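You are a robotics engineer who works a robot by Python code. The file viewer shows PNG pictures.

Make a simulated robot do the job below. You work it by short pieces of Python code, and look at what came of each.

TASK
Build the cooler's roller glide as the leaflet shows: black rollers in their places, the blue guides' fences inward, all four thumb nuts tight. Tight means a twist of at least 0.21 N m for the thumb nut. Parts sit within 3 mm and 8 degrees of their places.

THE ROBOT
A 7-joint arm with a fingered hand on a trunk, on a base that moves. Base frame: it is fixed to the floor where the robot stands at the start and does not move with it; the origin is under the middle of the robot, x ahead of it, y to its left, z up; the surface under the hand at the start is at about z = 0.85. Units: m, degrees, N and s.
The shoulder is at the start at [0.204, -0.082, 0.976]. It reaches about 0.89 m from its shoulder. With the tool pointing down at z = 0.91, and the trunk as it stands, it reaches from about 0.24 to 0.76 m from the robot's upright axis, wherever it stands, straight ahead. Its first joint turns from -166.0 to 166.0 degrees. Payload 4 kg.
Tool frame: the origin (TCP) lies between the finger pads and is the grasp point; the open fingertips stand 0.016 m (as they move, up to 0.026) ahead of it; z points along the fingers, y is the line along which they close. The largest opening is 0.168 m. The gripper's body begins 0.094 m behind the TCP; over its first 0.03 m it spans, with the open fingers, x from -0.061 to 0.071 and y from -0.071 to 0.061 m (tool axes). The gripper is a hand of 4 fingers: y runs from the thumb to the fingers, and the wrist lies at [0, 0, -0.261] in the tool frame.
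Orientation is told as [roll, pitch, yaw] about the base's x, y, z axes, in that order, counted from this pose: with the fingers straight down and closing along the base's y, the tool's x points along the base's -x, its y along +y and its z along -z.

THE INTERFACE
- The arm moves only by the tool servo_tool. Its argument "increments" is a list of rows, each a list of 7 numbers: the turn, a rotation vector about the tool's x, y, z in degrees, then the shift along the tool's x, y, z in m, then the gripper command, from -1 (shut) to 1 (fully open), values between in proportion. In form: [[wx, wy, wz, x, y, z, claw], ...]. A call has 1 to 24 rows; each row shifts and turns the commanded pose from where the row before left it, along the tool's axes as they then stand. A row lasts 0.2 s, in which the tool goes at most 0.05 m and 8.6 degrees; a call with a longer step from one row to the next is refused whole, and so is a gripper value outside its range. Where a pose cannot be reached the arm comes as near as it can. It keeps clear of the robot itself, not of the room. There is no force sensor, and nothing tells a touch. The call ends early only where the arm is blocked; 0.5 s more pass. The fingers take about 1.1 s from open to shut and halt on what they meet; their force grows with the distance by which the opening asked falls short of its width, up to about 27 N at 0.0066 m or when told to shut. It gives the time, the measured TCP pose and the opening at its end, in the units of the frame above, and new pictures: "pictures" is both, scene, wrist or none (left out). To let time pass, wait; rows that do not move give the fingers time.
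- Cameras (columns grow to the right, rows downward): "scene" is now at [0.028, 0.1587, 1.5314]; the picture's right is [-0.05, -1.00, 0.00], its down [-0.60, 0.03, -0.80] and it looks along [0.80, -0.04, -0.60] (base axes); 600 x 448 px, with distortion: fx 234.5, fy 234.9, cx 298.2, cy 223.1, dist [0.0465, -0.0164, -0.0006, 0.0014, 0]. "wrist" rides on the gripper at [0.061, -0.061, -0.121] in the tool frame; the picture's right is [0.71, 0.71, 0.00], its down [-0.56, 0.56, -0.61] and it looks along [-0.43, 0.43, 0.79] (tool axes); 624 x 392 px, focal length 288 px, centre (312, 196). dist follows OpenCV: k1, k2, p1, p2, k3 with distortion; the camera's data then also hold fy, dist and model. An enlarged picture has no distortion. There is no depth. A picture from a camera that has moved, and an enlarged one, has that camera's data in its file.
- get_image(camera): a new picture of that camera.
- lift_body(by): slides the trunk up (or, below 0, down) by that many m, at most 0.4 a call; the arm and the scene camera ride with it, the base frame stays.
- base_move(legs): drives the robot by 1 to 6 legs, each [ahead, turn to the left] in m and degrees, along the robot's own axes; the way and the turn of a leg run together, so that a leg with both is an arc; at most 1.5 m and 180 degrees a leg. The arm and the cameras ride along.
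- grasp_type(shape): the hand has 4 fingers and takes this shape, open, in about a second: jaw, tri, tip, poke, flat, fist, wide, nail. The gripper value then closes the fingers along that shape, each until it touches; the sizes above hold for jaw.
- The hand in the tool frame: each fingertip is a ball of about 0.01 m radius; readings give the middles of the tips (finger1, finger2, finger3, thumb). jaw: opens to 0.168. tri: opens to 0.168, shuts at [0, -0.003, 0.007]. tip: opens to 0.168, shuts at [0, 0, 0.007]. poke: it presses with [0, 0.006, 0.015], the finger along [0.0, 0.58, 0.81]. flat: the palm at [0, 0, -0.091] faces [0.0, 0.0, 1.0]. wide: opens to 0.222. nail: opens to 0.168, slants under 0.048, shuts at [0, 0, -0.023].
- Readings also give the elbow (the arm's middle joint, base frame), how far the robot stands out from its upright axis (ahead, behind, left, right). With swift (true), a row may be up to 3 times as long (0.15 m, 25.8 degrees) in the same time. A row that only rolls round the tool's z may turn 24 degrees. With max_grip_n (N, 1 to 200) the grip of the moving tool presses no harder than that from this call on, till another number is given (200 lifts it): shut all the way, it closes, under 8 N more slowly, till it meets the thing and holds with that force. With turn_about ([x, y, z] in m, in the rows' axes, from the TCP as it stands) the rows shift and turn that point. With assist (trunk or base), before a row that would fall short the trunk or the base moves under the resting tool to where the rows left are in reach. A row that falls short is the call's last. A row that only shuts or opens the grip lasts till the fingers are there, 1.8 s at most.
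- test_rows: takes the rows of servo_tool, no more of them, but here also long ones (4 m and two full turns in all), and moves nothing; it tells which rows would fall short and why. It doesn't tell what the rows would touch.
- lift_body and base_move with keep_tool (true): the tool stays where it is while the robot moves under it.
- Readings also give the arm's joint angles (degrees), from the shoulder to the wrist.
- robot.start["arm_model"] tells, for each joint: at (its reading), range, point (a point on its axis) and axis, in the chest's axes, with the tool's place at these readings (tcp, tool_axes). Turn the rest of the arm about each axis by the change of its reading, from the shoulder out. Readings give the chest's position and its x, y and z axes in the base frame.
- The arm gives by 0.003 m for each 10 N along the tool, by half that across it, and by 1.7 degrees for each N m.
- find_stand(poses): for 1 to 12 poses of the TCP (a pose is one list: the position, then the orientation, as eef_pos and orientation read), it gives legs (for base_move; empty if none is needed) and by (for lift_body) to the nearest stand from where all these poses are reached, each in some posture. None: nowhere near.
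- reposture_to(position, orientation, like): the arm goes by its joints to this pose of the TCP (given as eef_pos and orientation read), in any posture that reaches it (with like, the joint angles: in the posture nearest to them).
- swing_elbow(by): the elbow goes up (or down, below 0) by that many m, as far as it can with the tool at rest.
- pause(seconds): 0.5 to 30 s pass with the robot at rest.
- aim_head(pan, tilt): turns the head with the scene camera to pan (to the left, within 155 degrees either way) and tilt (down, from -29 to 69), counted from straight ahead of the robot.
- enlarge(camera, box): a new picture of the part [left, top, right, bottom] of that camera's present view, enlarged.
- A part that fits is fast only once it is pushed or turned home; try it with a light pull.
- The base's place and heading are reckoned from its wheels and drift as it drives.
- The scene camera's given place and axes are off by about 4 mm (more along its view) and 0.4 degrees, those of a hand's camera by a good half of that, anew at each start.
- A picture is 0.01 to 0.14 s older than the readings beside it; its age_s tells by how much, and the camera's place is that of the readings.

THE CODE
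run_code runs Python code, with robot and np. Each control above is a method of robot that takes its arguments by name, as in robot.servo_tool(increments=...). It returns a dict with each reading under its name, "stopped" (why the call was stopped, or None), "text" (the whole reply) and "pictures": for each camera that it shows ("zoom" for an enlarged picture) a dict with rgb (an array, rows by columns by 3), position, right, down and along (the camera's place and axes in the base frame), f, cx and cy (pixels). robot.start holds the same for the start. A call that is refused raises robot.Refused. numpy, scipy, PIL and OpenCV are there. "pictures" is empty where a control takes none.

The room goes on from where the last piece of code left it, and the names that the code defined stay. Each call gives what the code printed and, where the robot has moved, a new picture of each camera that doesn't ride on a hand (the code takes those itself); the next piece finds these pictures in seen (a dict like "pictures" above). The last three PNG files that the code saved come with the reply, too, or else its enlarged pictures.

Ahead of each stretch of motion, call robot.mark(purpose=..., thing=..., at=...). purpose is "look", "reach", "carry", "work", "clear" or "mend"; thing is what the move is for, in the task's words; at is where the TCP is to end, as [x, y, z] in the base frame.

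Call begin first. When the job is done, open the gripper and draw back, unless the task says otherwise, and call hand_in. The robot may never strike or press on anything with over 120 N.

Request:
begin()

```text
The code runs in /workdir/runs/start0.
time_s: 0.0
eef_pos: [0.4936, -0.1685, 1.0946]
orientation: [0.0, 0.0, 0.0]
opening: 0.1679
shape: jaw
fingertips: [[0.0931, -0.0001, 0.0073], [-0.0004, 0.0928, 0.0065], [-0.0935, -0.0002, 0.0066], [-0.0001, -0.0932, 0.0065]]
joint angles: [29.5, -7.4, -3.4, 93.4, -21.9, 90.0, -90.2]
elbow: [0.2251, -0.0862, 1.3237]
trunk travel left (down, up): [-0.54, 0.05]
robot x, y, heading: [0.0004, 0.0034, 0.1]
stands out: [0.599, 0.255, 0.267, 0.275]
chest position: [-0.0004, -0.0002, 1.0562]
chest axes: [[1.0, 0.0, 0.0], [0.0, 1.0, 0.0], [0.0, 0.0, 1.0]]
head pan, tilt: [-2.8, 36.7]
at 0 s; pictures: scene
```

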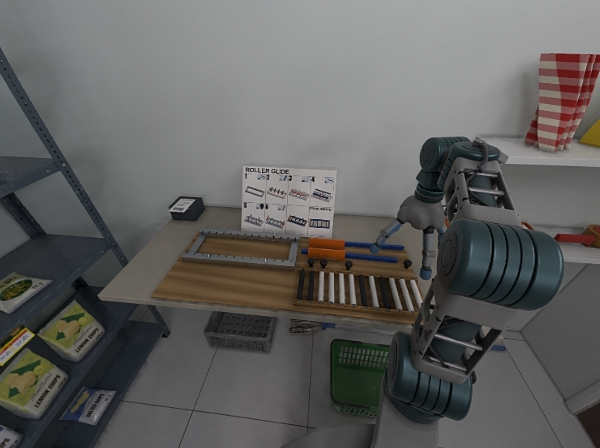

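```python
from PIL import Image
import json
print(robot.start.keys())
print(robot.start['arm_model'])
def save(p,name):
    Image.fromarray(p['rgb']).save(name)
r=robot.enlarge(camera='scene',box=[235,160,345,242])
print(r['text'])
p=r['pictures']['zoom']; print({k:v for k,v in p.items() if k!='rgb'}, p['rgb'].shape)
save(p,'leaf.png')
r=robot.enlarge(camera='scene',box=[170,215,310,300]); save(r['pictures']['zoom'],'a.png')
r=robot.enlarge(camera='scene',box=[285,225,435,325]); save(r['pictures']['zoom'],'b.png')
```

```text
dict_keys(['stopped', 'text', 'time_s', 'eef_pos', 'orientation', 'opening', 'shape', 'fingertips', 'joint angles', 'elbow', 'trunk travel left (down, up)', 'robot x, y, heading', 'stands out', 'chest position', 'chest axes', 'head pan, tilt', 'pictures', 'arm_model'])
{'at': [29.52, -7.39, -3.37, 93.37, -21.94, 90.0, -90.19], 'range': [[-164.0, 164.0], [-135.0, 135.0], [-84.0, 118.0], [2.0, 147.0], [-84.0, 84.0], [-115.0, 115.0], [-172.0, 172.0]], 'point': [[0.06, 0.0, -0.1597], [0.2044, -0.0818, -0.0797], [0.2044, -0.0818, 0.0001], [0.2234, -0.0895, 0.264], [0.4193, -0.1692, 0.2999], [0.4942, -0.1695, 0.2999], [0.4942, -0.1695, 0.2299]], 'axis': [[0.0, 0.0, -1.0], [0.0, 0.0, -1.0], [0.3768, 0.9263, 0.0], [0.3768, 0.9263, 0.0], [0.0, 0.0, -1.0], [0.0034, 1.0, 0.0], [0.0, 0.0, -1.0]], 'slides': [False, False, False, False, False, False, False], 'tcp': [0.4942, -0.1695, 0.0392], 'tool_axes': [[-1.0, 0.0001, 0.0], [0.0001, 1.0, 0.0], [0.0, 0.0, -1.0]]}
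5.47 times; it has an f, cx and cy of its own
{'position': array([0.028 , 0.1587, 1.5314]), 'right': array([-0.0496, -0.9988,  0.    ]), 'down': array([-0.5966,  0.0296, -0.802 ]), 'along': array([ 0.801 , -0.0398, -0.5973]), 'f': 1283.0, 'cx': 344.7, 'cy': 343.4, 'age_s': 0.026} (447, 600, 3)
at 0 s; pictures: leaf.png, a.png, b.png
```

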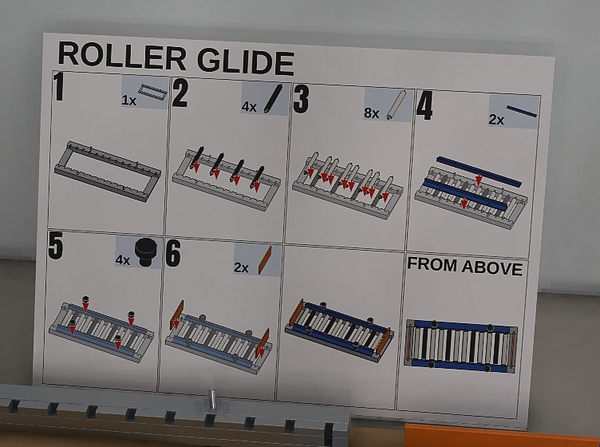

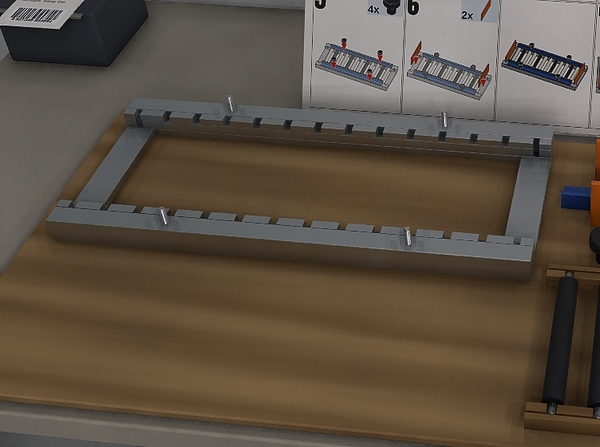

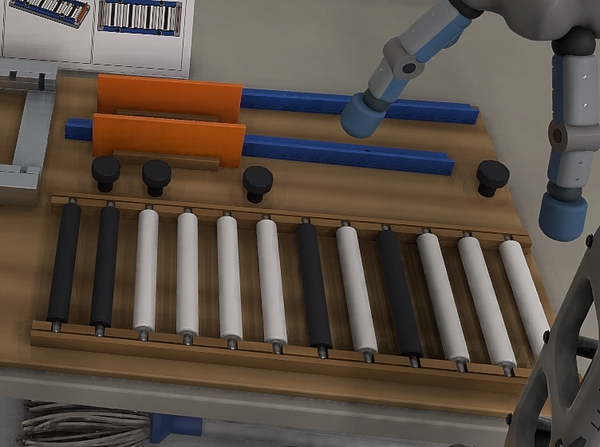

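```python
def zoom(box,name,cam='scene'):
    r=robot.enlarge(camera=cam,box=box); p=r['pictures']['zoom']; save(p,name); return p
def up(p,name,k=2):
    im=Image.fromarray(p['rgb']); im.resize((im.width*k,im.height*k),Image.LANCZOS).save(name)
p=zoom([288,205,338,237],'c.png'); 
p=zoom([262,175,312,208],'d.png')
p=zoom([240,205,290,237],'e.png')
```

```text
at 0 s; pictures: c.png, d.png, e.png
```

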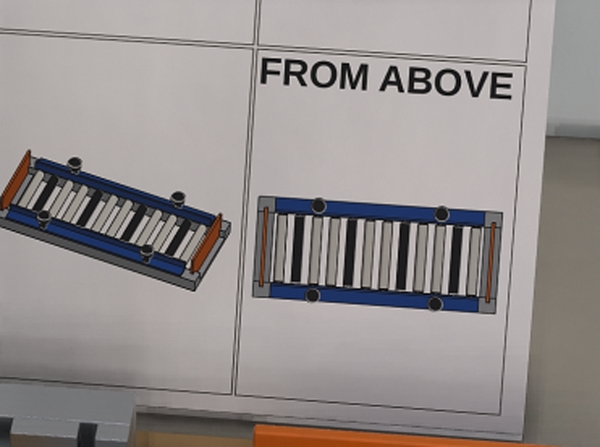

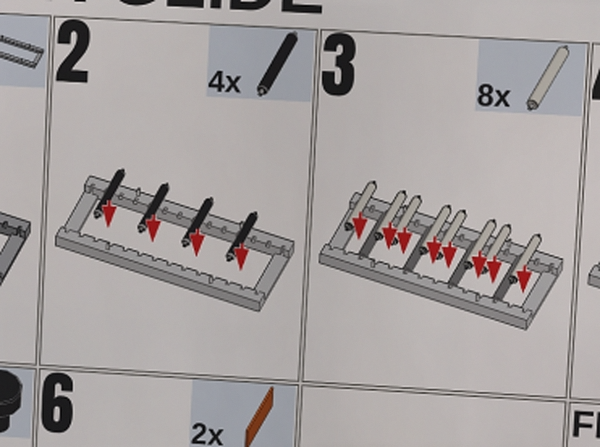

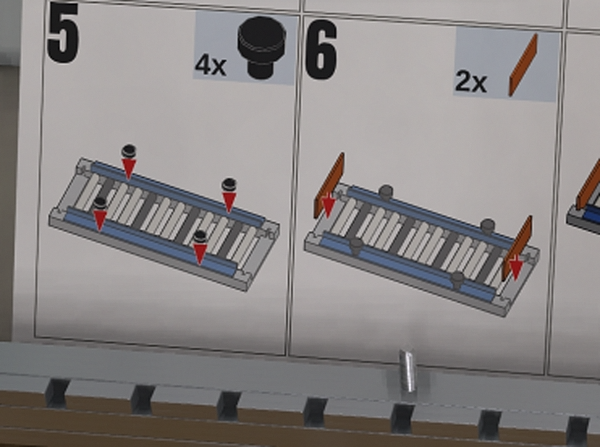

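```python
p=zoom([305,180,341,207],'c.png'); 
p=zoom([295,232,355,272],'d.png')
p=zoom([350,232,420,280],'e.png')
```

```text
at 0 s; pictures: c.png, d.png, e.png
```

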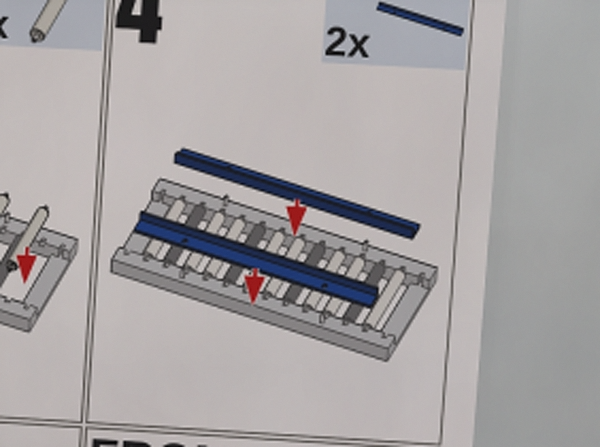

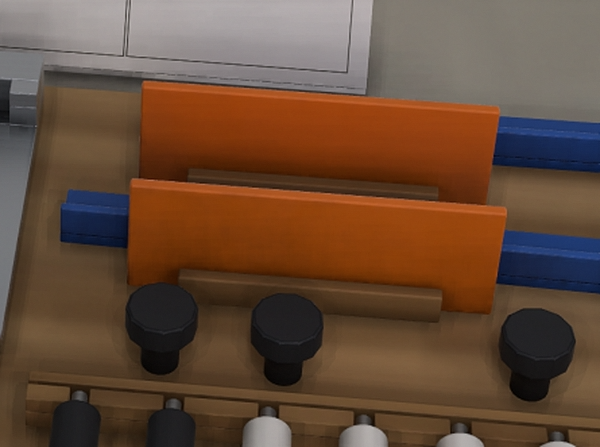

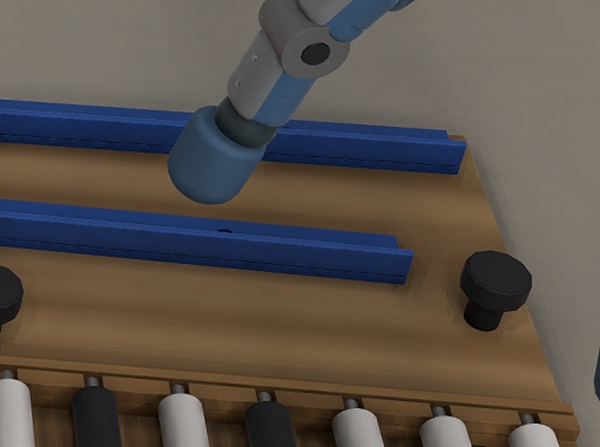

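```python
r=robot.get_image(camera='wrist'); pw=r['pictures']['wrist']; up(pw,'w.png'); print({k:v for k,v in pw.items() if k!='rgb'})
p=zoom([178,225,238,270],'d.png')
p=zoom([245,228,305,273],'e.png')
```

```text
{'position': array([ 0.4331, -0.2298,  1.2161]), 'right': array([-0.7066,  0.7077, -0.0018]), 'down': array([0.5574, 0.5581, 0.6147]), 'along': array([ 0.4361,  0.4333, -0.7887]), 'f': 287.5, 'cx': 312.0, 'cy': 196.0, 'age_s': 0.044}
at 0 s; pictures: w.png, d.png, e.png
```

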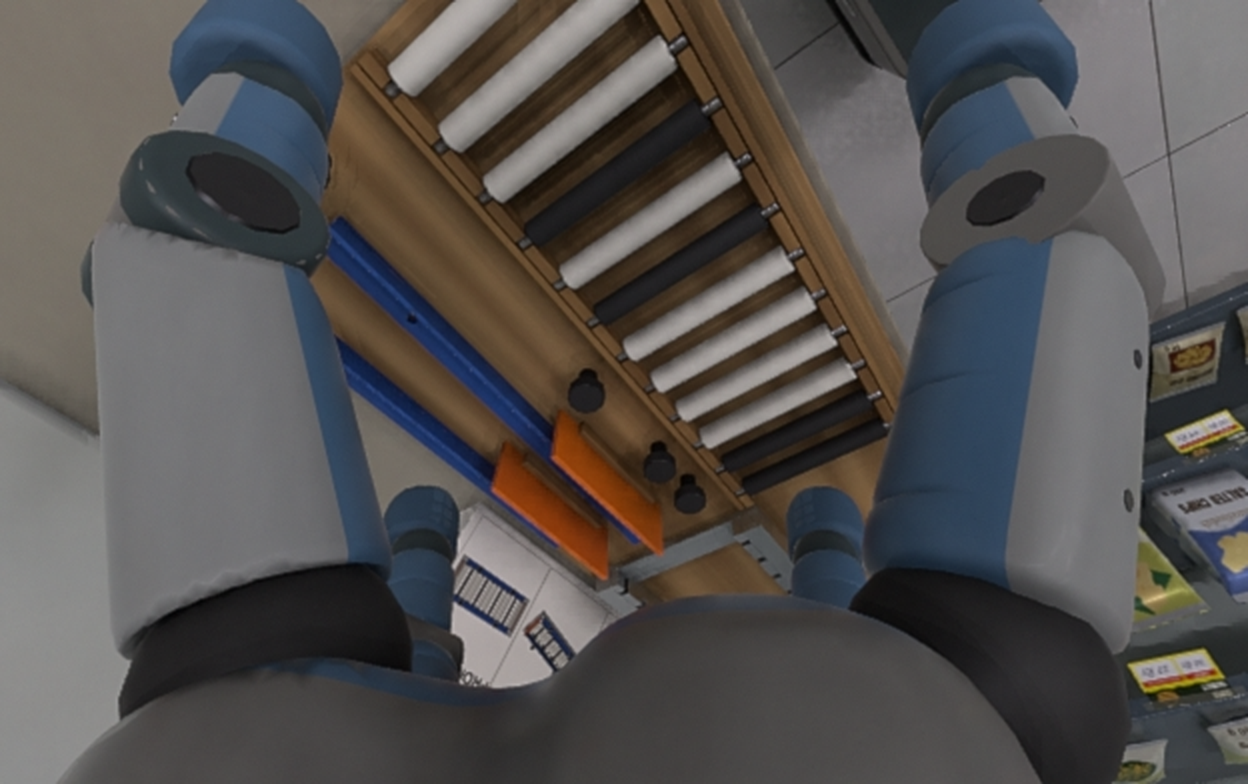

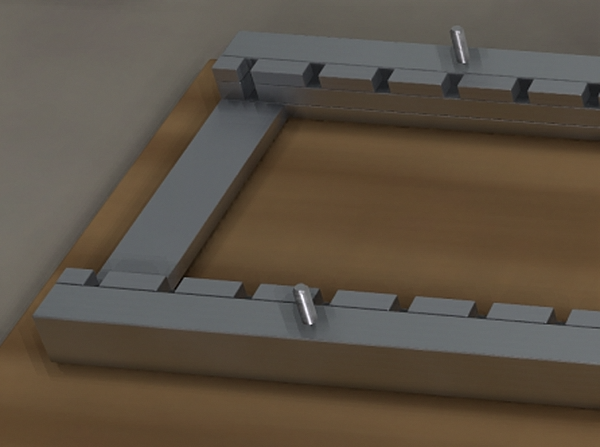

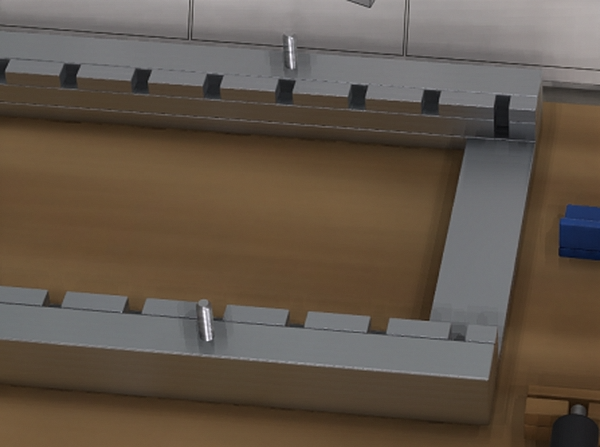

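```python
import cv2, pickle
from scipy.spatial.transform import Rotation as Rot
def cam(p): return {k:(np.array(v) if k in('position','right','down','along') else v) for k,v in p.items()}
def ray(p,u,v):
    d=p['along']+p['right']*(u-p['cx'])/p['f']+p['down']*(v-p['cy'])/p['f']; return d/np.linalg.norm(d)
def onz(p,u,v,z):
    d=ray(p,u,v); return p['position']+d*(z-p['position'][2])/d[2]
def proj(p,X):
    X=np.asarray(X,float)-p['position']; w=X@p['along']
    return np.stack([p['cx']+p['f']*(X@p['right'])/w, p['cy']+p['f']*(X@p['down'])/w],-1)
def tri(obs):
    A=np.zeros((3,3));b=np.zeros(3)
    for p,u,v in obs:
        d=ray(p,u,v);M=np.eye(3)-np.outer(d,d);A+=M;b+=M@p['position']
    X=np.linalg.solve(A,b)
    return X,[np.linalg.norm(np.cross(X-p['position'],ray(p,u,v))) for p,u,v in obs]
def tiles(camera,box,k=6):
    W,H=(600,448) if camera=='scene' else (624,392)
    w,h=W/k,H/k
    nx=max(1,int(np.ceil((box[2]-box[0]-w)/(w*0.92)))+1); ny=max(1,int(np.ceil((box[3]-box[1]-h)/(h*0.92)))+1)
    out=[]
    for y in (np.linspace(box[1],box[3]-h,ny) if ny>1 else [(box[1]+box[3]-h)/2]):
        for x in (np.linspace(box[0],box[2]-w,nx) if nx>1 else [(box[0]+box[2]-w)/2]):
            x=min(max(x,0),W-w); y=min(max(y,0),H-h)
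            out.append(robot.enlarge(camera=camera,box=[float(x),float(y),float(x+w),float(y+h)])['pictures']['zoom'])
    return out
def merge(ts):
    # one big pinhole picture out of tiles
    f=ts[0]['f']
    x0=min(-t['cx']*f/t['f'] for t in ts); x1=max((t['rgb'].shape[1]-t['cx'])*f/t['f'] for t in ts)
    y0=min(-t['cy']*f/t['f'] for t in ts); y1=max((t['rgb'].shape[0]-t['cy'])*f/t['f'] for t in ts)
    W=int(x1-x0);H=int(y1-y0); out=np.zeros((H,W,3),np.uint8)
    for t in ts:
        s=f/t['f']; M=np.array([[s,0,-t['cx']*s-x0],[0,s,-t['cy']*s-y0]])
        im=cv2.warpAffine(t['rgb'],M,(W,H),flags=cv2.INTER_CUBIC)
        m=cv2.warpAffine(np.full(t['rgb'].shape[:2],255,np.uint8),M,(W,H),flags=cv2.INTER_NEAREST)
        m=cv2.erode(m,np.ones((5,5),np.uint8))>0
        out[m]=im[m]
    q=dict(ts[0]); q.update(rgb=out,cx=-x0,cy=-y0,f=f); return q
def ortho(p,xr,yr,z,res,name=None,grid=0.01,gain=1.0):
    # picture's up = +x, right = -y
    xs=np.arange(xr[1],xr[0],-res); ys=np.arange(yr[1],yr[0],-res)
    X,Y=np.meshgrid(xs,ys,indexing='ij')
    uv=proj(p,np.stack([X,Y,np.full_like(X,z)],-1)).astype(np.float32)
    im=cv2.remap(p['rgb'],uv[...,0],uv[...,1],cv2.INTER_CUBIC)
    im=np.clip(im.astype(float)*gain,0,255).astype(np.uint8).copy()
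    if name:
        o=im.copy()
        if grid:
            for x in np.arange(np.ceil(xr[0]/grid)*grid,xr[1],grid):
                r=int(round((xr[1]-x)/res)); cv2.line(o,(0,r),(8,r),(255,255,0),1); cv2.putText(o,'%d'%round(x*1000),(10,r+4),0,0.35,(255,255,0),1)
            for y in np.arange(np.ceil(yr[0]/grid)*grid,yr[1],grid):
                c=int(round((yr[1]-y)/res)); cv2.line(o,(c,0),(c,8),(255,255,0),1); cv2.putText(o,'%d'%round(y*1000),(c-10,20),0,0.35,(255,255,0),1)
        Image.fromarray(o).save(name)
    return im
S0=merge(tiles('scene',[140,205,435,335]))
print(S0['rgb'].shape,S0['f'],S0['cx'],S0['cy'])
save(S0,'S0.png')
ortho(S0,(0.42,0.90),(-0.35,0.65),0.87,0.0007,'o.png',grid=0.05,gain=1.4)
```

```text
(776, 1759, 3) 1411.4 943.5999999999999 108.74655588694789
at 0 s; pictures: S0.png, o.png
```

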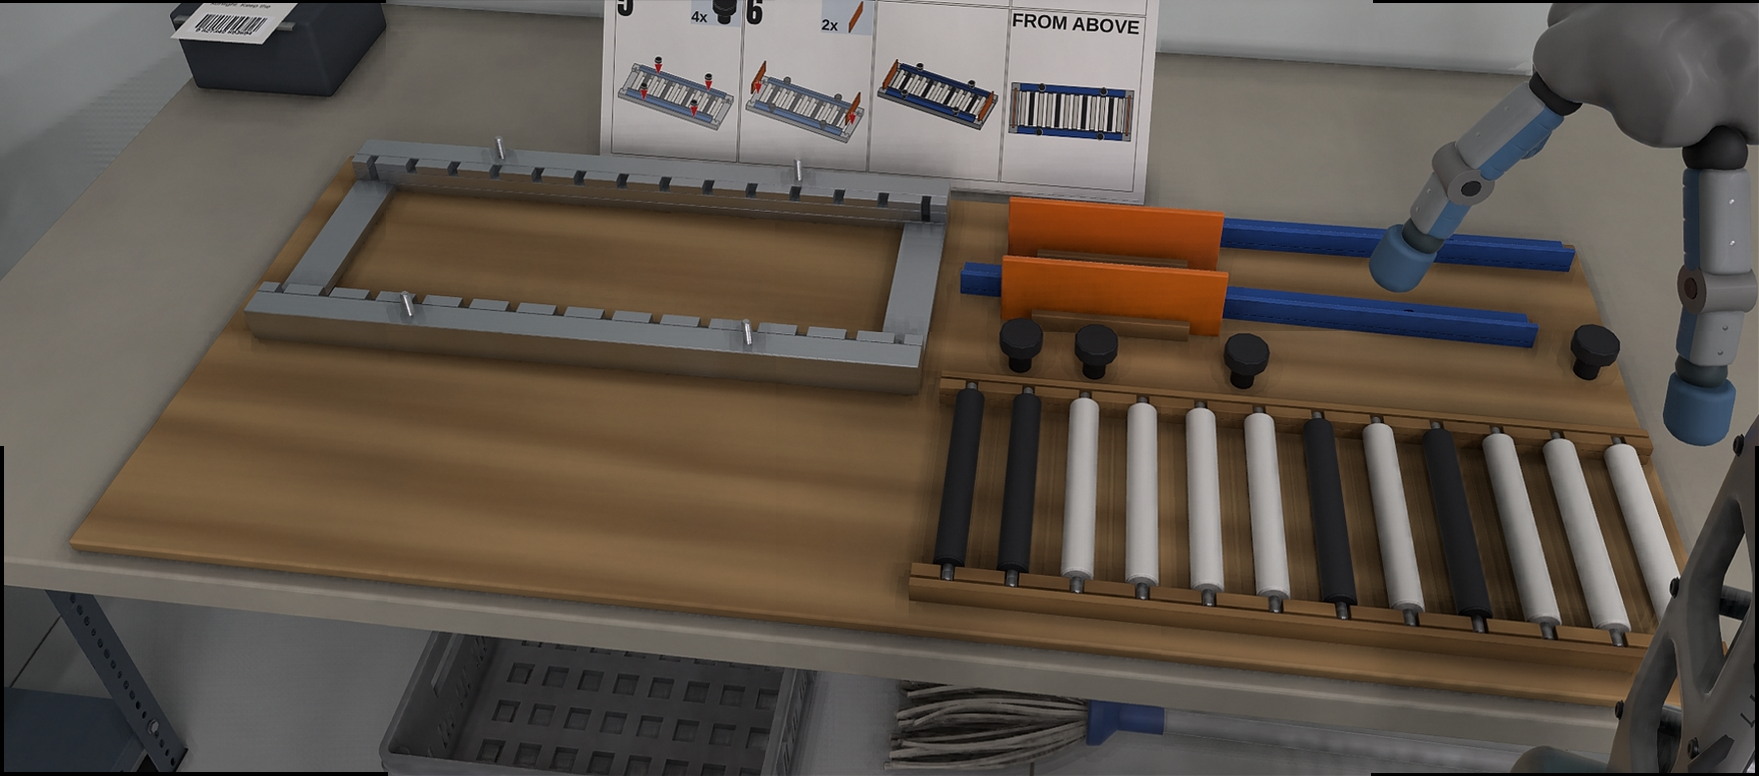

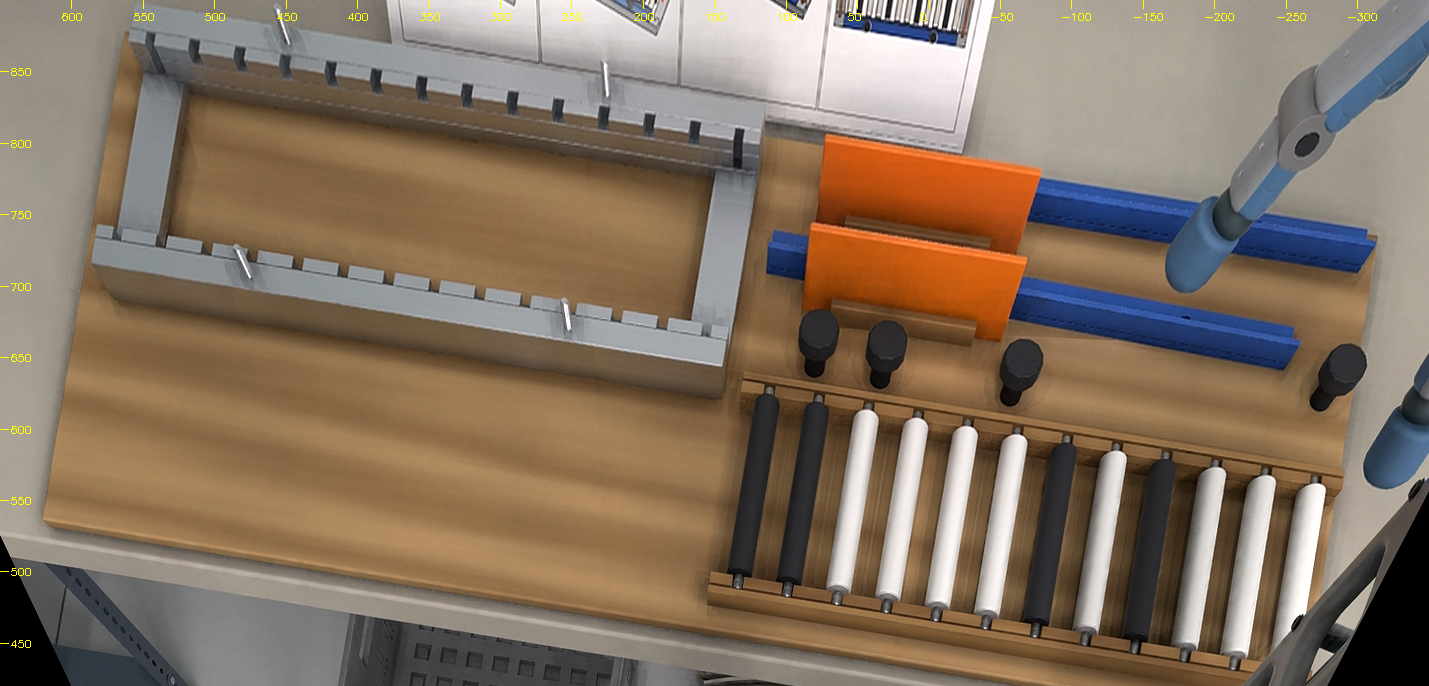

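```python
W0=merge(tiles('wrist',[150,0,470,320],k=4))
print(W0['rgb'].shape,W0['f'],W0['cx'],W0['cy'])
save(W0,'W0.png')
ortho(W0,(0.42,0.85),(-0.35,0.2),0.87,0.0005,'o.png',grid=0.05,gain=1.4)
ortho(S0,(0.42,0.85),(-0.35,0.2),0.87,0.0005,'o2.png',grid=0.05,gain=1.4)
```

```text
(1280, 1280, 3) 1150.1 648.0 784.0
at 0 s; pictures: W0.png, o.png, o2.png
```

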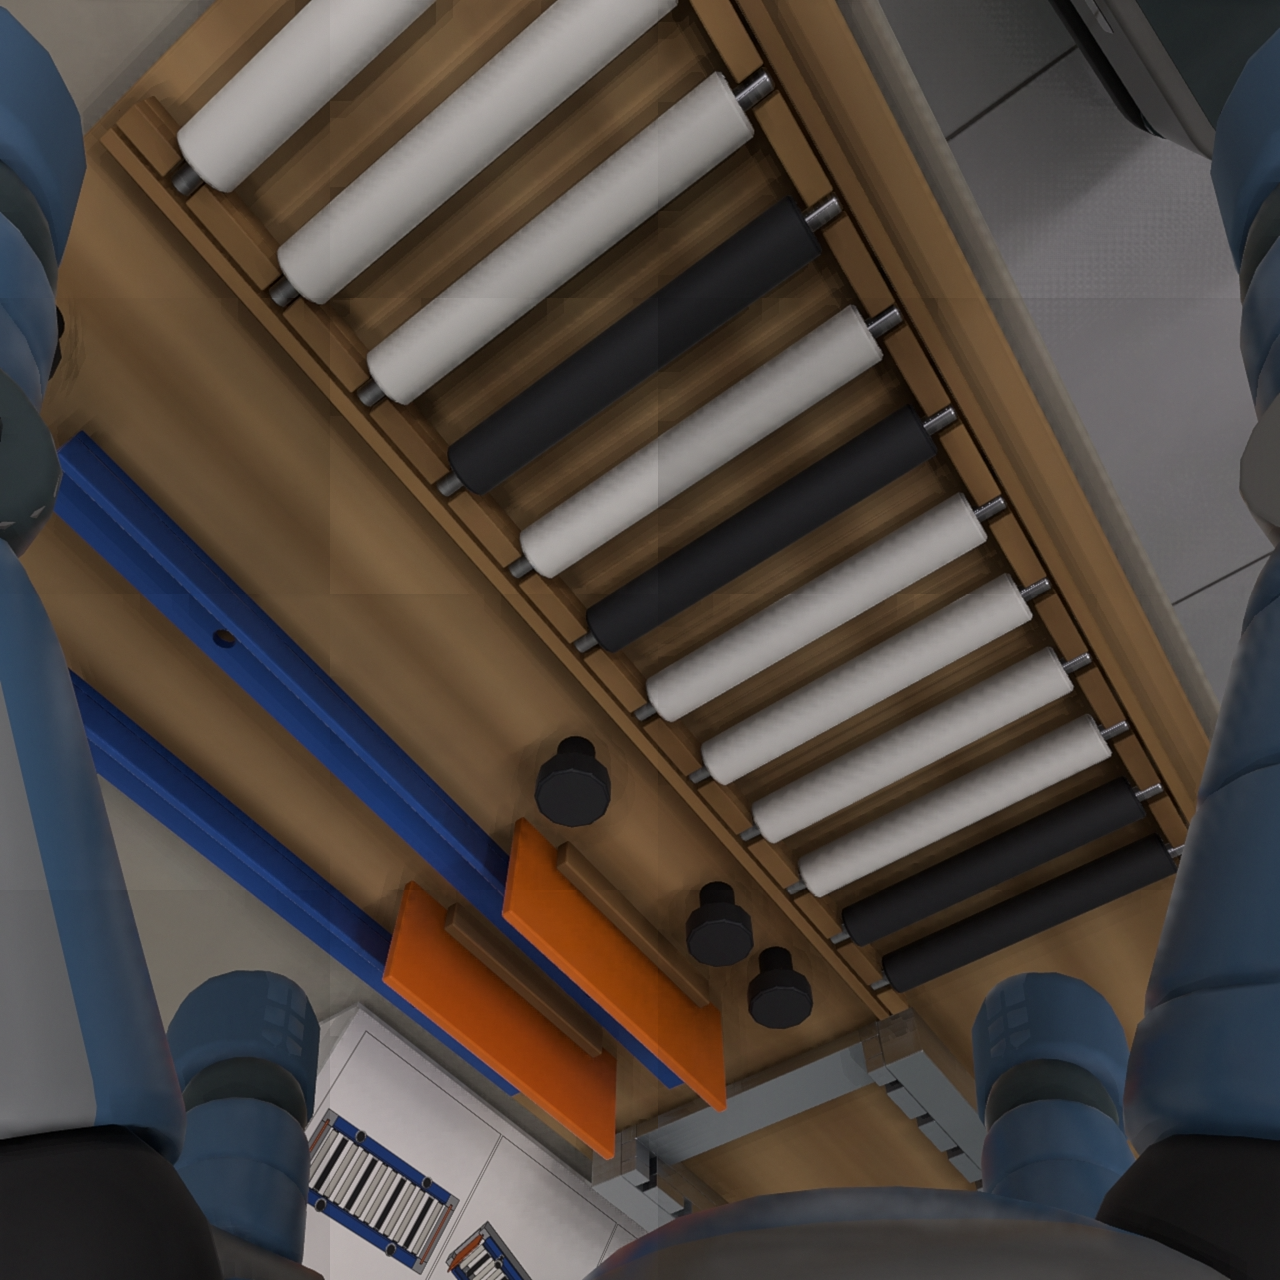

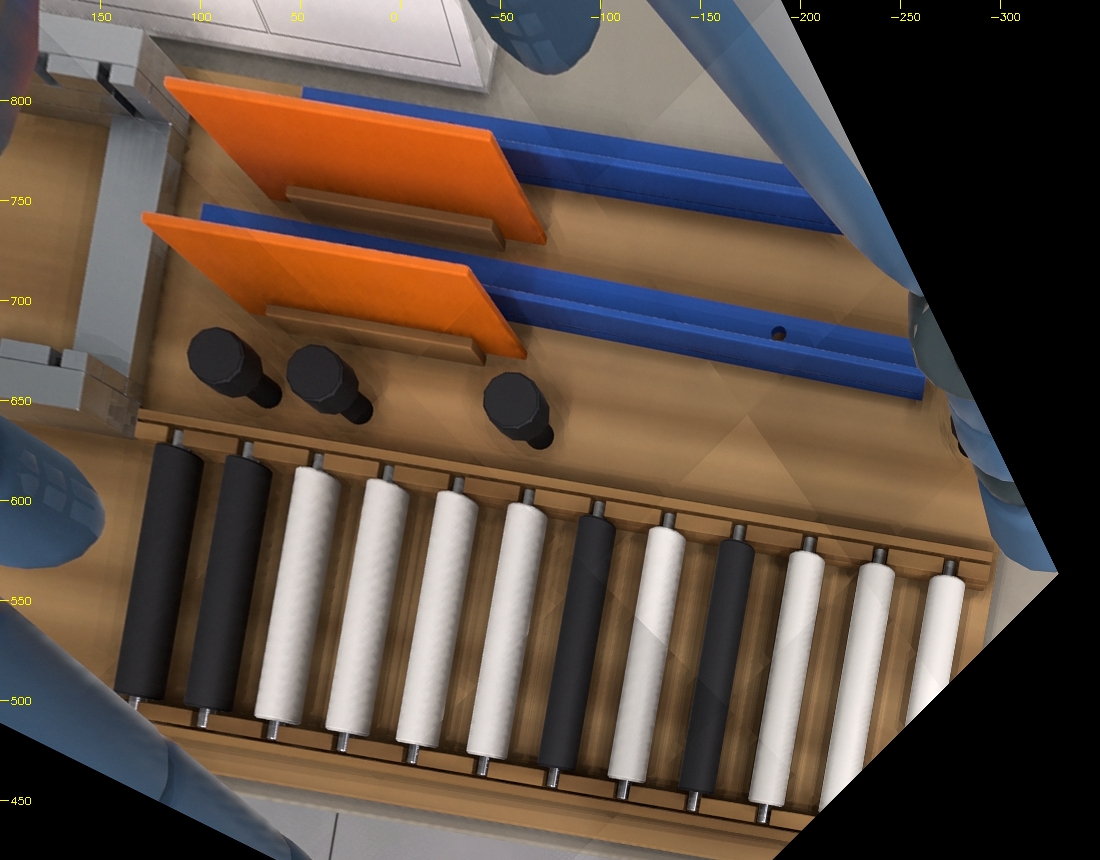

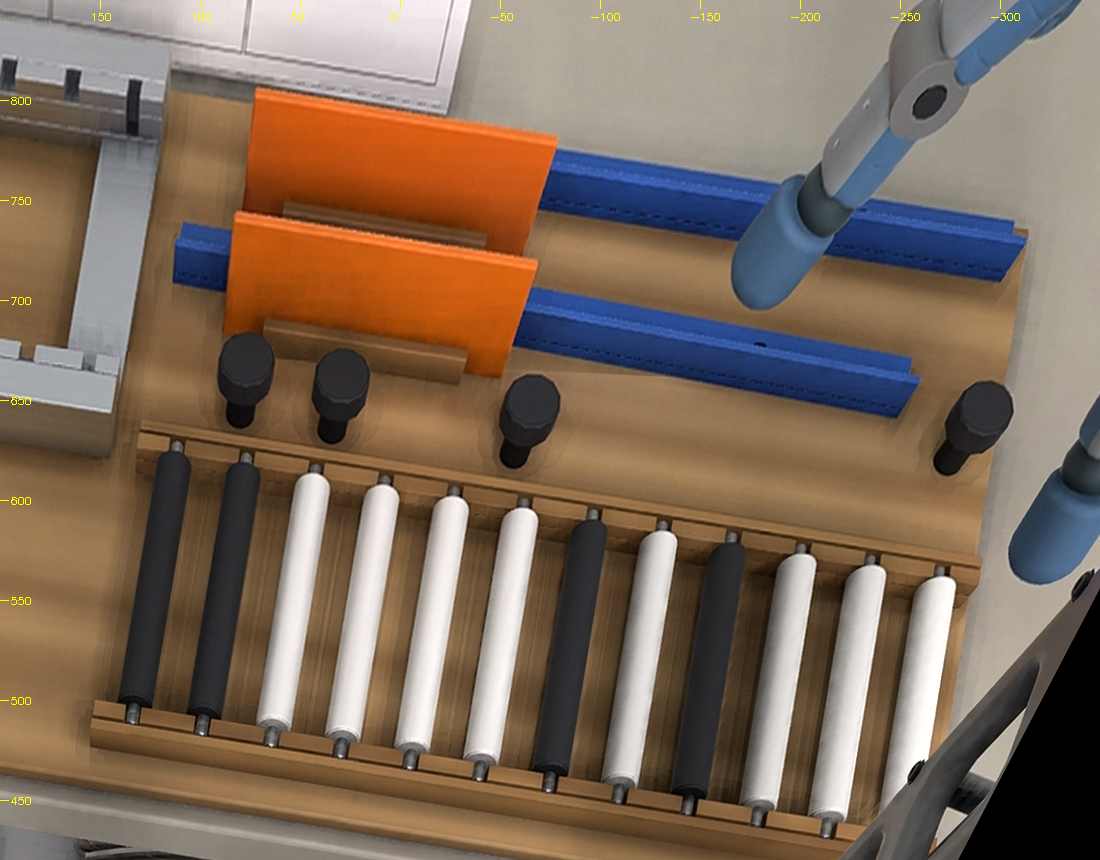

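```python
np.set_printoptions(precision=4,suppress=True,linewidth=160)
pts={'np_tl':((1003,257),(724,1109)),'np_tr':((1228,272),(504,917)),'fp_tl':((1010,198),(612,1158)),'fp_tr':((1224,212),(386,978)),
'np_br':((1219,335),(524,819)),
'nut1':((1021,332),(780,1003)),'nut2':((1096,339),(719,938)),'nut3':((1247,349),(572,795)),
'fr_nr':((921,356),(922,1050)),'fr_nr_bot':((916,393),(910,1010)),'hole':((1409,311),(224,638)),'g_br':((1533,347),(82,432)),
'pin7n':((1342,613),(952,415)),'pin7f':((1317,414),(580,646)),'pin3n':((1076,588),(1124,728)),'pin3f':((1085,393),(791,891))}
for k,(a,b) in pts.items():
    X,e=tri([(S0,*a),(W0,*b)]); print(k,X,np.round(e[0]*2000,1))
for k,uv in {'fr_nl':(245,307),'fr_fl':(367,141),'fr_fr':(949,181),'fr_nr':(921,356)}.items(): print(k,onz(S0,*uv,0.888))
for k,uv in {'b_nl':(70,541),'b_fr':(1572,245)}.items(): print(k,onz(S0,*uv,0.856))
print('edge',onz(S0,0,557,0.85),onz(S0,1600,712,0.85))
```

```text
np_tl [0.7034 0.0869 0.909 ] 4.2
np_tr [ 0.6825 -0.0558  0.9089] 4.5
fp_tl [0.7626 0.077  0.9092] 5.2
fp_tr [ 0.7413 -0.066   0.908 ] 3.9
np_br [ 0.679  -0.0555  0.855 ] 4.0
nut1 [0.6612 0.0782 0.8817] 2.4
nut2 [0.6535 0.0312 0.8808] 2.3
nut3 [ 0.6409 -0.0625  0.8804] 2.8
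fr_nr [0.6355 0.1423 0.8875] 1.6
fr_nr_bot [0.6372 0.1465 0.8569] 4.8
hole [ 0.693  -0.1878  0.8551] 1.7
g_br [ 0.6632 -0.2626  0.848 ] 2.3
pin7n [ 0.458  -0.0745  0.8691] 0.1
pin7f [ 0.5992 -0.0984  0.865 ] 2.5
pin3n [0.4814 0.0651 0.8692] 2.4
pin3f [0.6217 0.0418 0.8676] 3.7
fr_nl [0.7002 0.5744 0.888 ]
fr_fl [0.8721 0.5443 0.888 ]
fr_fr [0.8044 0.1163 0.888 ]
fr_nr [0.6361 0.1425 0.888 ]
b_nl [0.548  0.6294 0.856 ]
b_fr [ 0.75   -0.3234  0.856 ]
edge [0.5436 0.6684 0.85  ] [ 0.407  -0.1977  0.85  ]
at 0 s; pictures: none, as the robot has not moved
```

```python
def Rtool(o): return Rot.from_euler('xyz',o,degrees=True).as_matrix()@np.diag([-1.,1,-1])
def pose(r): return np.array(r['eef_pos']),Rtool(r['orientation'])
st=robot.start
def drawtips(p,r,rad=0.01,name='t.png'):
    P,R=pose(r); im=np.clip(p['rgb']*1.4,0,255).astype(np.uint8).copy()
    for t in r['fingertips']:
        X=P+R@np.array(t); d=X-p['position']; d/=np.linalg.norm(d)
        a=np.cross(d,[0,0,1.]);a/=np.linalg.norm(a);b=np.cross(d,a)
        c=np.array([X+rad*(np.cos(s)*a+np.sin(s)*b) for s in np.linspace(0,6.283,40)])
        cv2.polylines(im,[np.round(proj(p,c)*16).astype(np.int32)],True,(255,255,0),1,cv2.LINE_AA,4)
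    Image.fromarray(im).save(name)
S1=merge(tiles('scene',[330,180,450,320])); drawtips(S1,st,name='t1.png')
W1=merge(tiles('wrist',[60,0,560,330],k=2.5)); drawtips(W1,st,name='t2.png')
hd=np.radians(-9); U=np.array([np.cos(hd),np.sin(hd),0]); Wv=np.array([-np.sin(hd),np.cos(hd),0])
def T0(u,w,z): return list(u*U+w*Wv+np.array([0,0,z]))
poses=[T0(.766,.567,.92)+[0,0,-54],T0(.771,-.01,.87)+[0,0,-54],T0(.646,-.181,.88)+[0,0,-54],T0(.69,.66,.92)+[0,0,-54],T0(.529,.21,.88)+[0,0,-54],T0(.525,-.185,.88)+[0,0,-54],T0(.766,.567,.99)+[0,0,-54]]
print(robot.find_stand(poses=[[float(x) for x in p] for p in poses])['text'])
```

```text
legs: [[0.0, 45.0], [0.3182, 0.0], [0.0, -30.0]]
by: 0.0
at 0 s; pictures: scene, t1.png, t2.png
```

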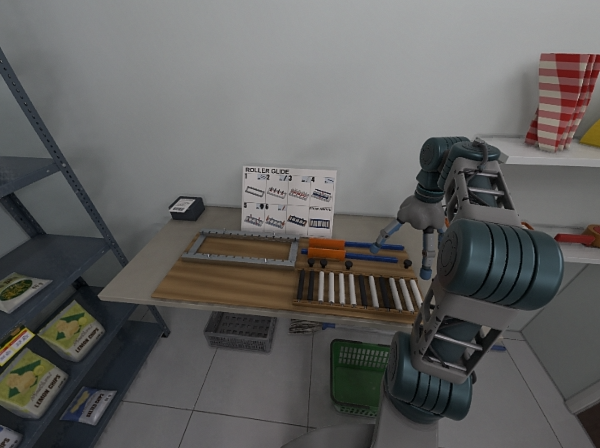

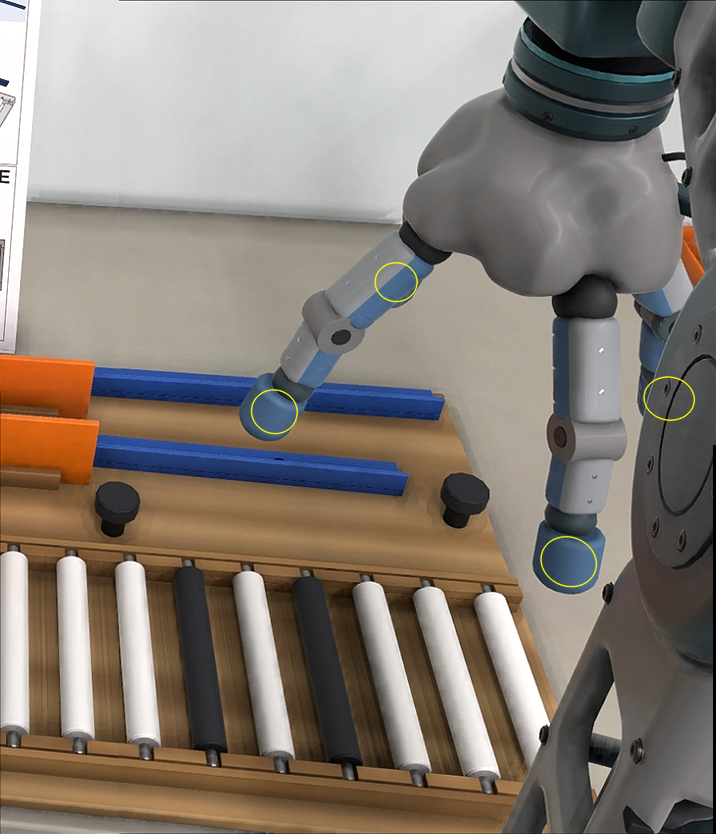

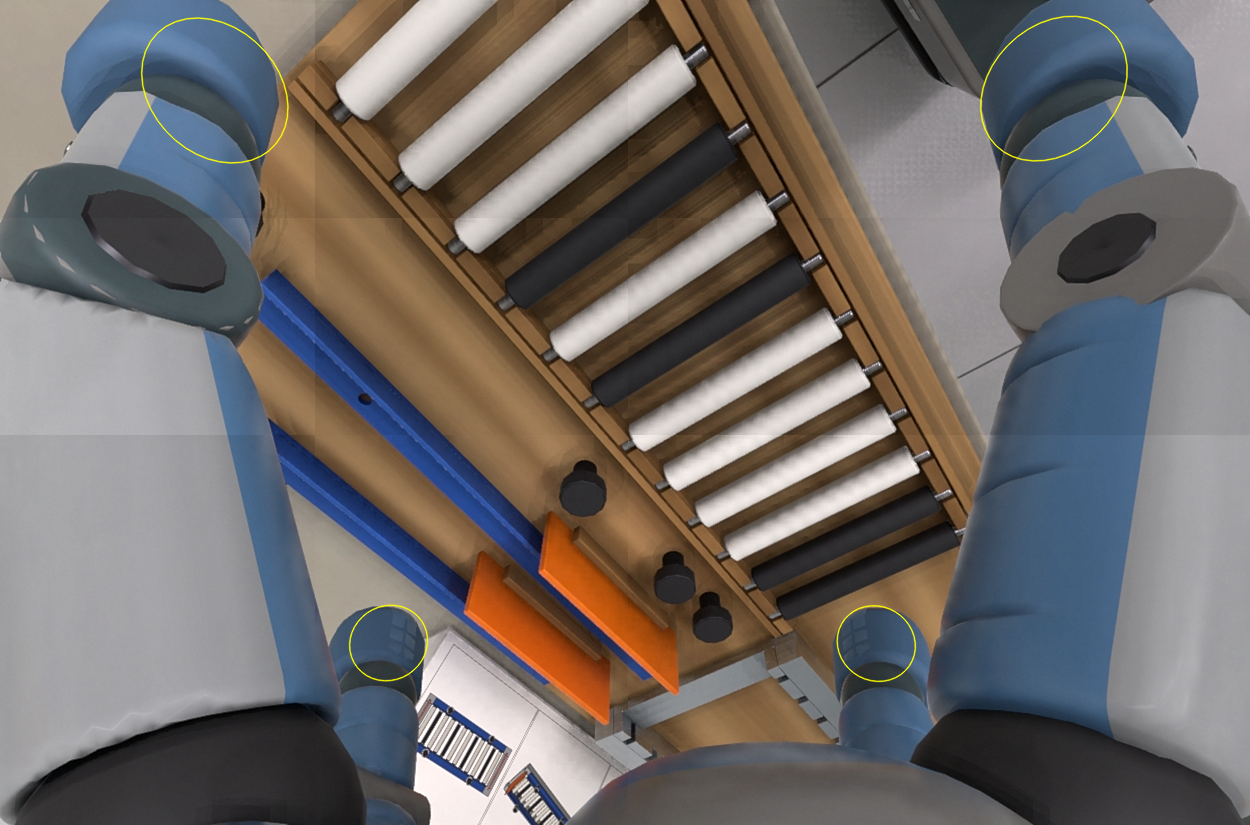

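```python
def uw(X): X=np.asarray(X); return np.stack([X@U,X@Wv,X[...,2]],-1)
SL=merge(tiles('scene',[235,160,345,242]))
save(SL,'t1.png'); print(SL['cx'],SL['cy'])
WL=merge(tiles('wrist',[215,240,320,325],k=6)); save(WL,'t2.png')
p=zoom([300,10,370,60],'t3.png','wrist')
```

```text
378.9 376.9
at 0 s; pictures: t1.png, t2.png, t3.png
```

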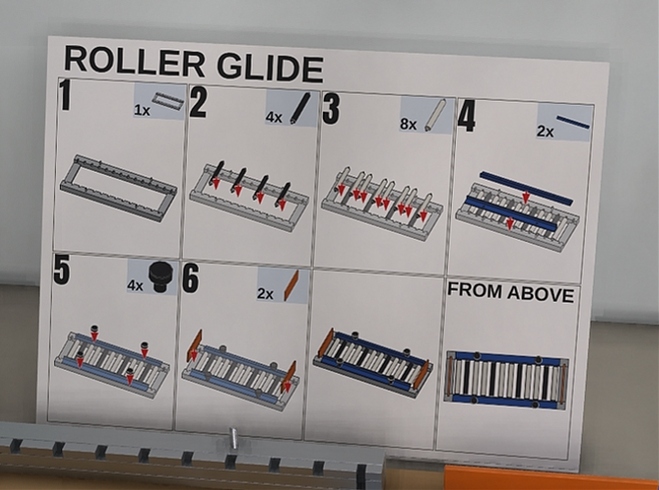

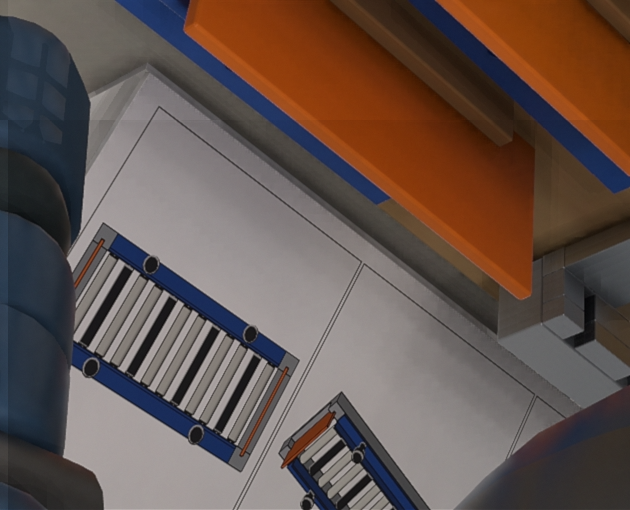

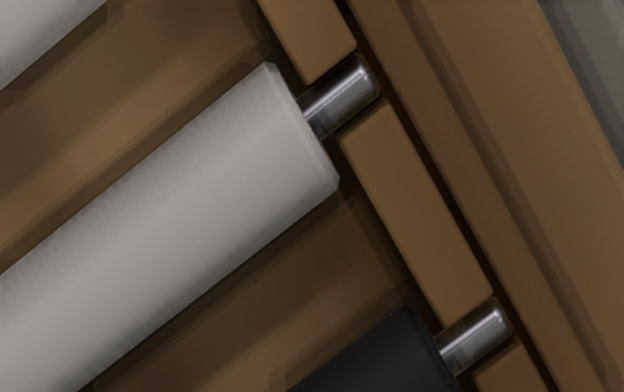

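```python
for k,(a,b) in {'br':((568,459),(160,107)),'b2':((433,450),(362,262)),'ab_tl':((447,351),(241,472)),'ab_bl':((444,403),(299,362)),'ab_br':((565,410),(104,223))}.items():
    X,e=tri([(SL,*a),(WL,*b)]); print(k,uw(X),np.round(e[0]*2000,1))
# leaflet as a rectangle: vanishing geometry
n1=np.cross(ray(SL,58,77),ray(SL,47,424)); n2=np.cross(ray(SL,594,105),ray(SL,568,459)); dv=np.cross(n1,n2); dv/=np.linalg.norm(dv); dv*=np.sign(dv[2]); print('up dir',uw(dv))
n1=np.cross(ray(SL,58,77),ray(SL,594,105)); n2=np.cross(ray(SL,47,424),ray(SL,568,459)); dh=np.cross(n1,n2); dh/=np.linalg.norm(dh); print('h dir',uw(dh))
X0,_=tri([(SL,568,459),(WL,160,107)]); n=np.cross(dv,dh)
for uv in [(48,36),(610,62),(36,430),(579,471)]:
    d=ray(SL,*uv); X=SL['position']+d*((X0-SL['position'])@n)/(d@n); print(uv,uw(X))
am=robot.start['arm_model']
def fk(q):
    R=np.eye(3);t=np.zeros(3);pts=[]
    for i in range(7):
        a=np.array(am['axis'][i]);p=np.array(am['point'][i]); pts.append(R@p+t)
        Ri=Rot.from_rotvec(a/np.linalg.norm(a)*np.radians(q[i]-am['at'][i])).as_matrix()
        t=R@(p-Ri@p)+t; R=R@Ri
    return R@np.array(am['tcp'])+t, R@np.array(am['tool_axes']).T, pts
from scipy.optimize import least_squares
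rg=np.array(am['range'])
def ik(P,R,q0=None,chest=1.0562):
    q0=np.array(am['at'] if q0 is None else q0)
    def f(q):
        p,r,_=fk(q); return np.r_[(p+[0,0,chest]-P)*1000,Rot.from_matrix(r@R.T).as_rotvec()*300,(q-q0)*0.002]
    s=least_squares(f,np.clip(q0,rg[:,0]+.1,rg[:,1]-.1),bounds=(rg[:,0],rg[:,1])); return s.x,np.linalg.norm(s.fun[:6])
for su,sw in [(0.11,0.28),(0.13,0.28)]:
  print(su,sw)
  for nm,(u,w,z,yaw) in {'studFL':(.766,.567,.92,0),'studFLhi':(.766,.567,.97,0),'farguide':(.771,-.01,.87,0),'nut4':(.646,-.181,.88,0),'endL':(.69,.66,.94,0),'r1':(.529,.21,.88,90),'r1b':(.529,.21,.88,-90),'r12':(.525,-.185,.88,90),'r12b':(.525,-.185,.88,-90),'s1':(.69,.63,.89,90),'s1b':(.69,.63,.89,-90)}.items():
    q,e=ik(np.array([u-su,w-sw,z]),Rtool([0,0,yaw])); print(nm,np.round(q),round(e,2))
```

```text
br [0.8225 0.1076 0.8557] 5.6
b2 [0.8251 0.2089 0.8539] 6.5
ab_tl [0.8609 0.2023 0.9214] 7.4
ab_bl [0.8415 0.2025 0.8883] 9.1
ab_br [0.8415 0.1122 0.8879] 7.0
up dir [ 0.5069 -0.0031  0.862 ]
h dir [-0.0214  0.9996  0.0158]
(48, 36) [0.9597 0.5112 1.1102]
(610, 62) [0.9694 0.097  1.1051]
(36, 430) [0.8097 0.5121 0.8552]
(579, 471) [0.8169 0.0984 0.8458]
0.11 0.28
studFL [-14. -15.  46.  58.   0.  76. -61.] 0.0
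studFLhi [-16. -13.  45.  50.   0.  86. -61.] 0.0
farguide [  30.   -6.   49.   62.    0.   69. -114.] 0.0
nut4 [  46.   -3.   47.   64.    0.   69. -133.] 0.0
endL [-22. -19.  41.  63.   0.  77. -49.] 0.0
r1 [  38.  -46.   -7.  143.    0.   44. -172.] 0.0
r1b [ -4.  26. -11. 147.   0.  44. -23.] 0.0
r12 [  99.  -52.   72.   18.  -84.   90. -143.] 0.0
r12b [ 44.  12.  30.  93.   0.  57. -56.] 0.0
s1 [ -11.  -31.   41.   71.    0.   67. -138.] 0.0
s1b [-26. -11.  38.  78.   0.  65.  37.] 0.0
0.13 0.28
studFL [-13. -18.  41.  66.   0.  73. -59.] 0.0
studFLhi [-15. -16.  39.  59.   0.  82. -59.] 0.0
farguide [  32.   -7.   44.   70.    0.   65. -115.] 0.0
nut4 [  48.   -3.   43.   70.    0.   66. -135.] 0.0
endL [-22. -21.  37.  69.   0.  74. -47.] 0.0
r1 [  38.  -47.  -11.  147.    0.   44. -171.] 0.0
r1b [-14.  46. -11. 147.   0.  44. -32.] 0.0
r12 [ 105.  -57.   72.   18.  -84.   90. -144.] 0.0
r12b [ 45.  13.  28.  97.   0.  56. -58.] 0.0
s1 [ -10.  -34.   38.   77.    0.   65. -136.] 0.0
s1b [-27. -11.  34.  84.   0.  62.  38.] 0.0
at 0 s; pictures: none, as the robot has not moved
```

```python
robot.mark(purpose='reach',thing='black roller',at=[0.555,0.125,0.88])
r=robot.base_move(legs=[[0,60.4],[0.299,0],[0,-69.4]])
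print(r['text'])
```

```text
time_s: 7.7
eef_pos: [0.6197, 0.0157, 1.0951]
orientation: [0.0, 0.0, -7.8]
opening: 0.1679
shape: jaw
fingertips: [[0.0931, -0.0001, 0.0073], [-0.0004, 0.0928, 0.0065], [-0.0935, -0.0002, 0.0066], [-0.0001, -0.0932, 0.0065]]
joint angles: [29.5, -7.4, -3.3, 93.3, -22.0, 90.0, -90.2]
elbow: [0.3642, 0.1314, 1.3201]
trunk travel left (down, up): [-0.54, 0.05]
robot x, y, heading: [0.1546, 0.251, -8.0]
stands out: [0.6, 0.258, 0.267, 0.275]
chest position: [0.1547, 0.2511, 1.0554]
chest axes: [[0.9907, -0.1361, -0.0001], [0.1361, 0.9907, -0.0001], [0.0001, 0.0001, 1.0]]
head pan, tilt: [-2.8, 36.7]
at 8 s; pictures: scene
```

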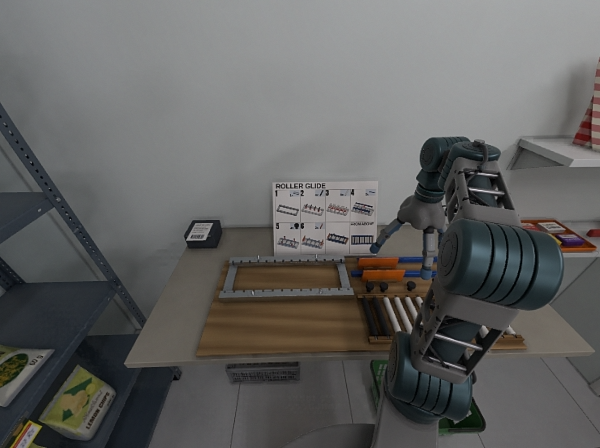

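```python
last=r
S2=merge(tiles('scene',[190,245,450,360])); save(S2,'S2.png')
W2=merge(tiles('wrist',[150,0,470,320],k=4)); save(W2,'W2.png')
print({k:v for k,v in S2.items() if k!='rgb'}); print({k:v for k,v in W2.items() if k!='rgb'})
```

```text
{'position': array([0.2032, 0.4047, 1.5314]), 'right': array([-0.1851, -0.9827,  0.0001]), 'down': array([-0.5871,  0.1105, -0.8019]), 'along': array([ 0.7881, -0.1485, -0.5974]), 'f': 1414.4, 'cx': 648.6, 'cy': -130.06206653012217, 'age_s': 0.048}
{'position': array([ 0.5515, -0.0362,  1.2168]), 'right': array([-0.6041,  0.7969, -0.0008]), 'down': array([0.6286, 0.4771, 0.6142]), 'along': array([ 0.4899,  0.3706, -0.7891]), 'f': 1150.1, 'cx': 648.0, 'cy': 784.0, 'age_s': 0.034}
at 8 s; pictures: S2.png, W2.png
```

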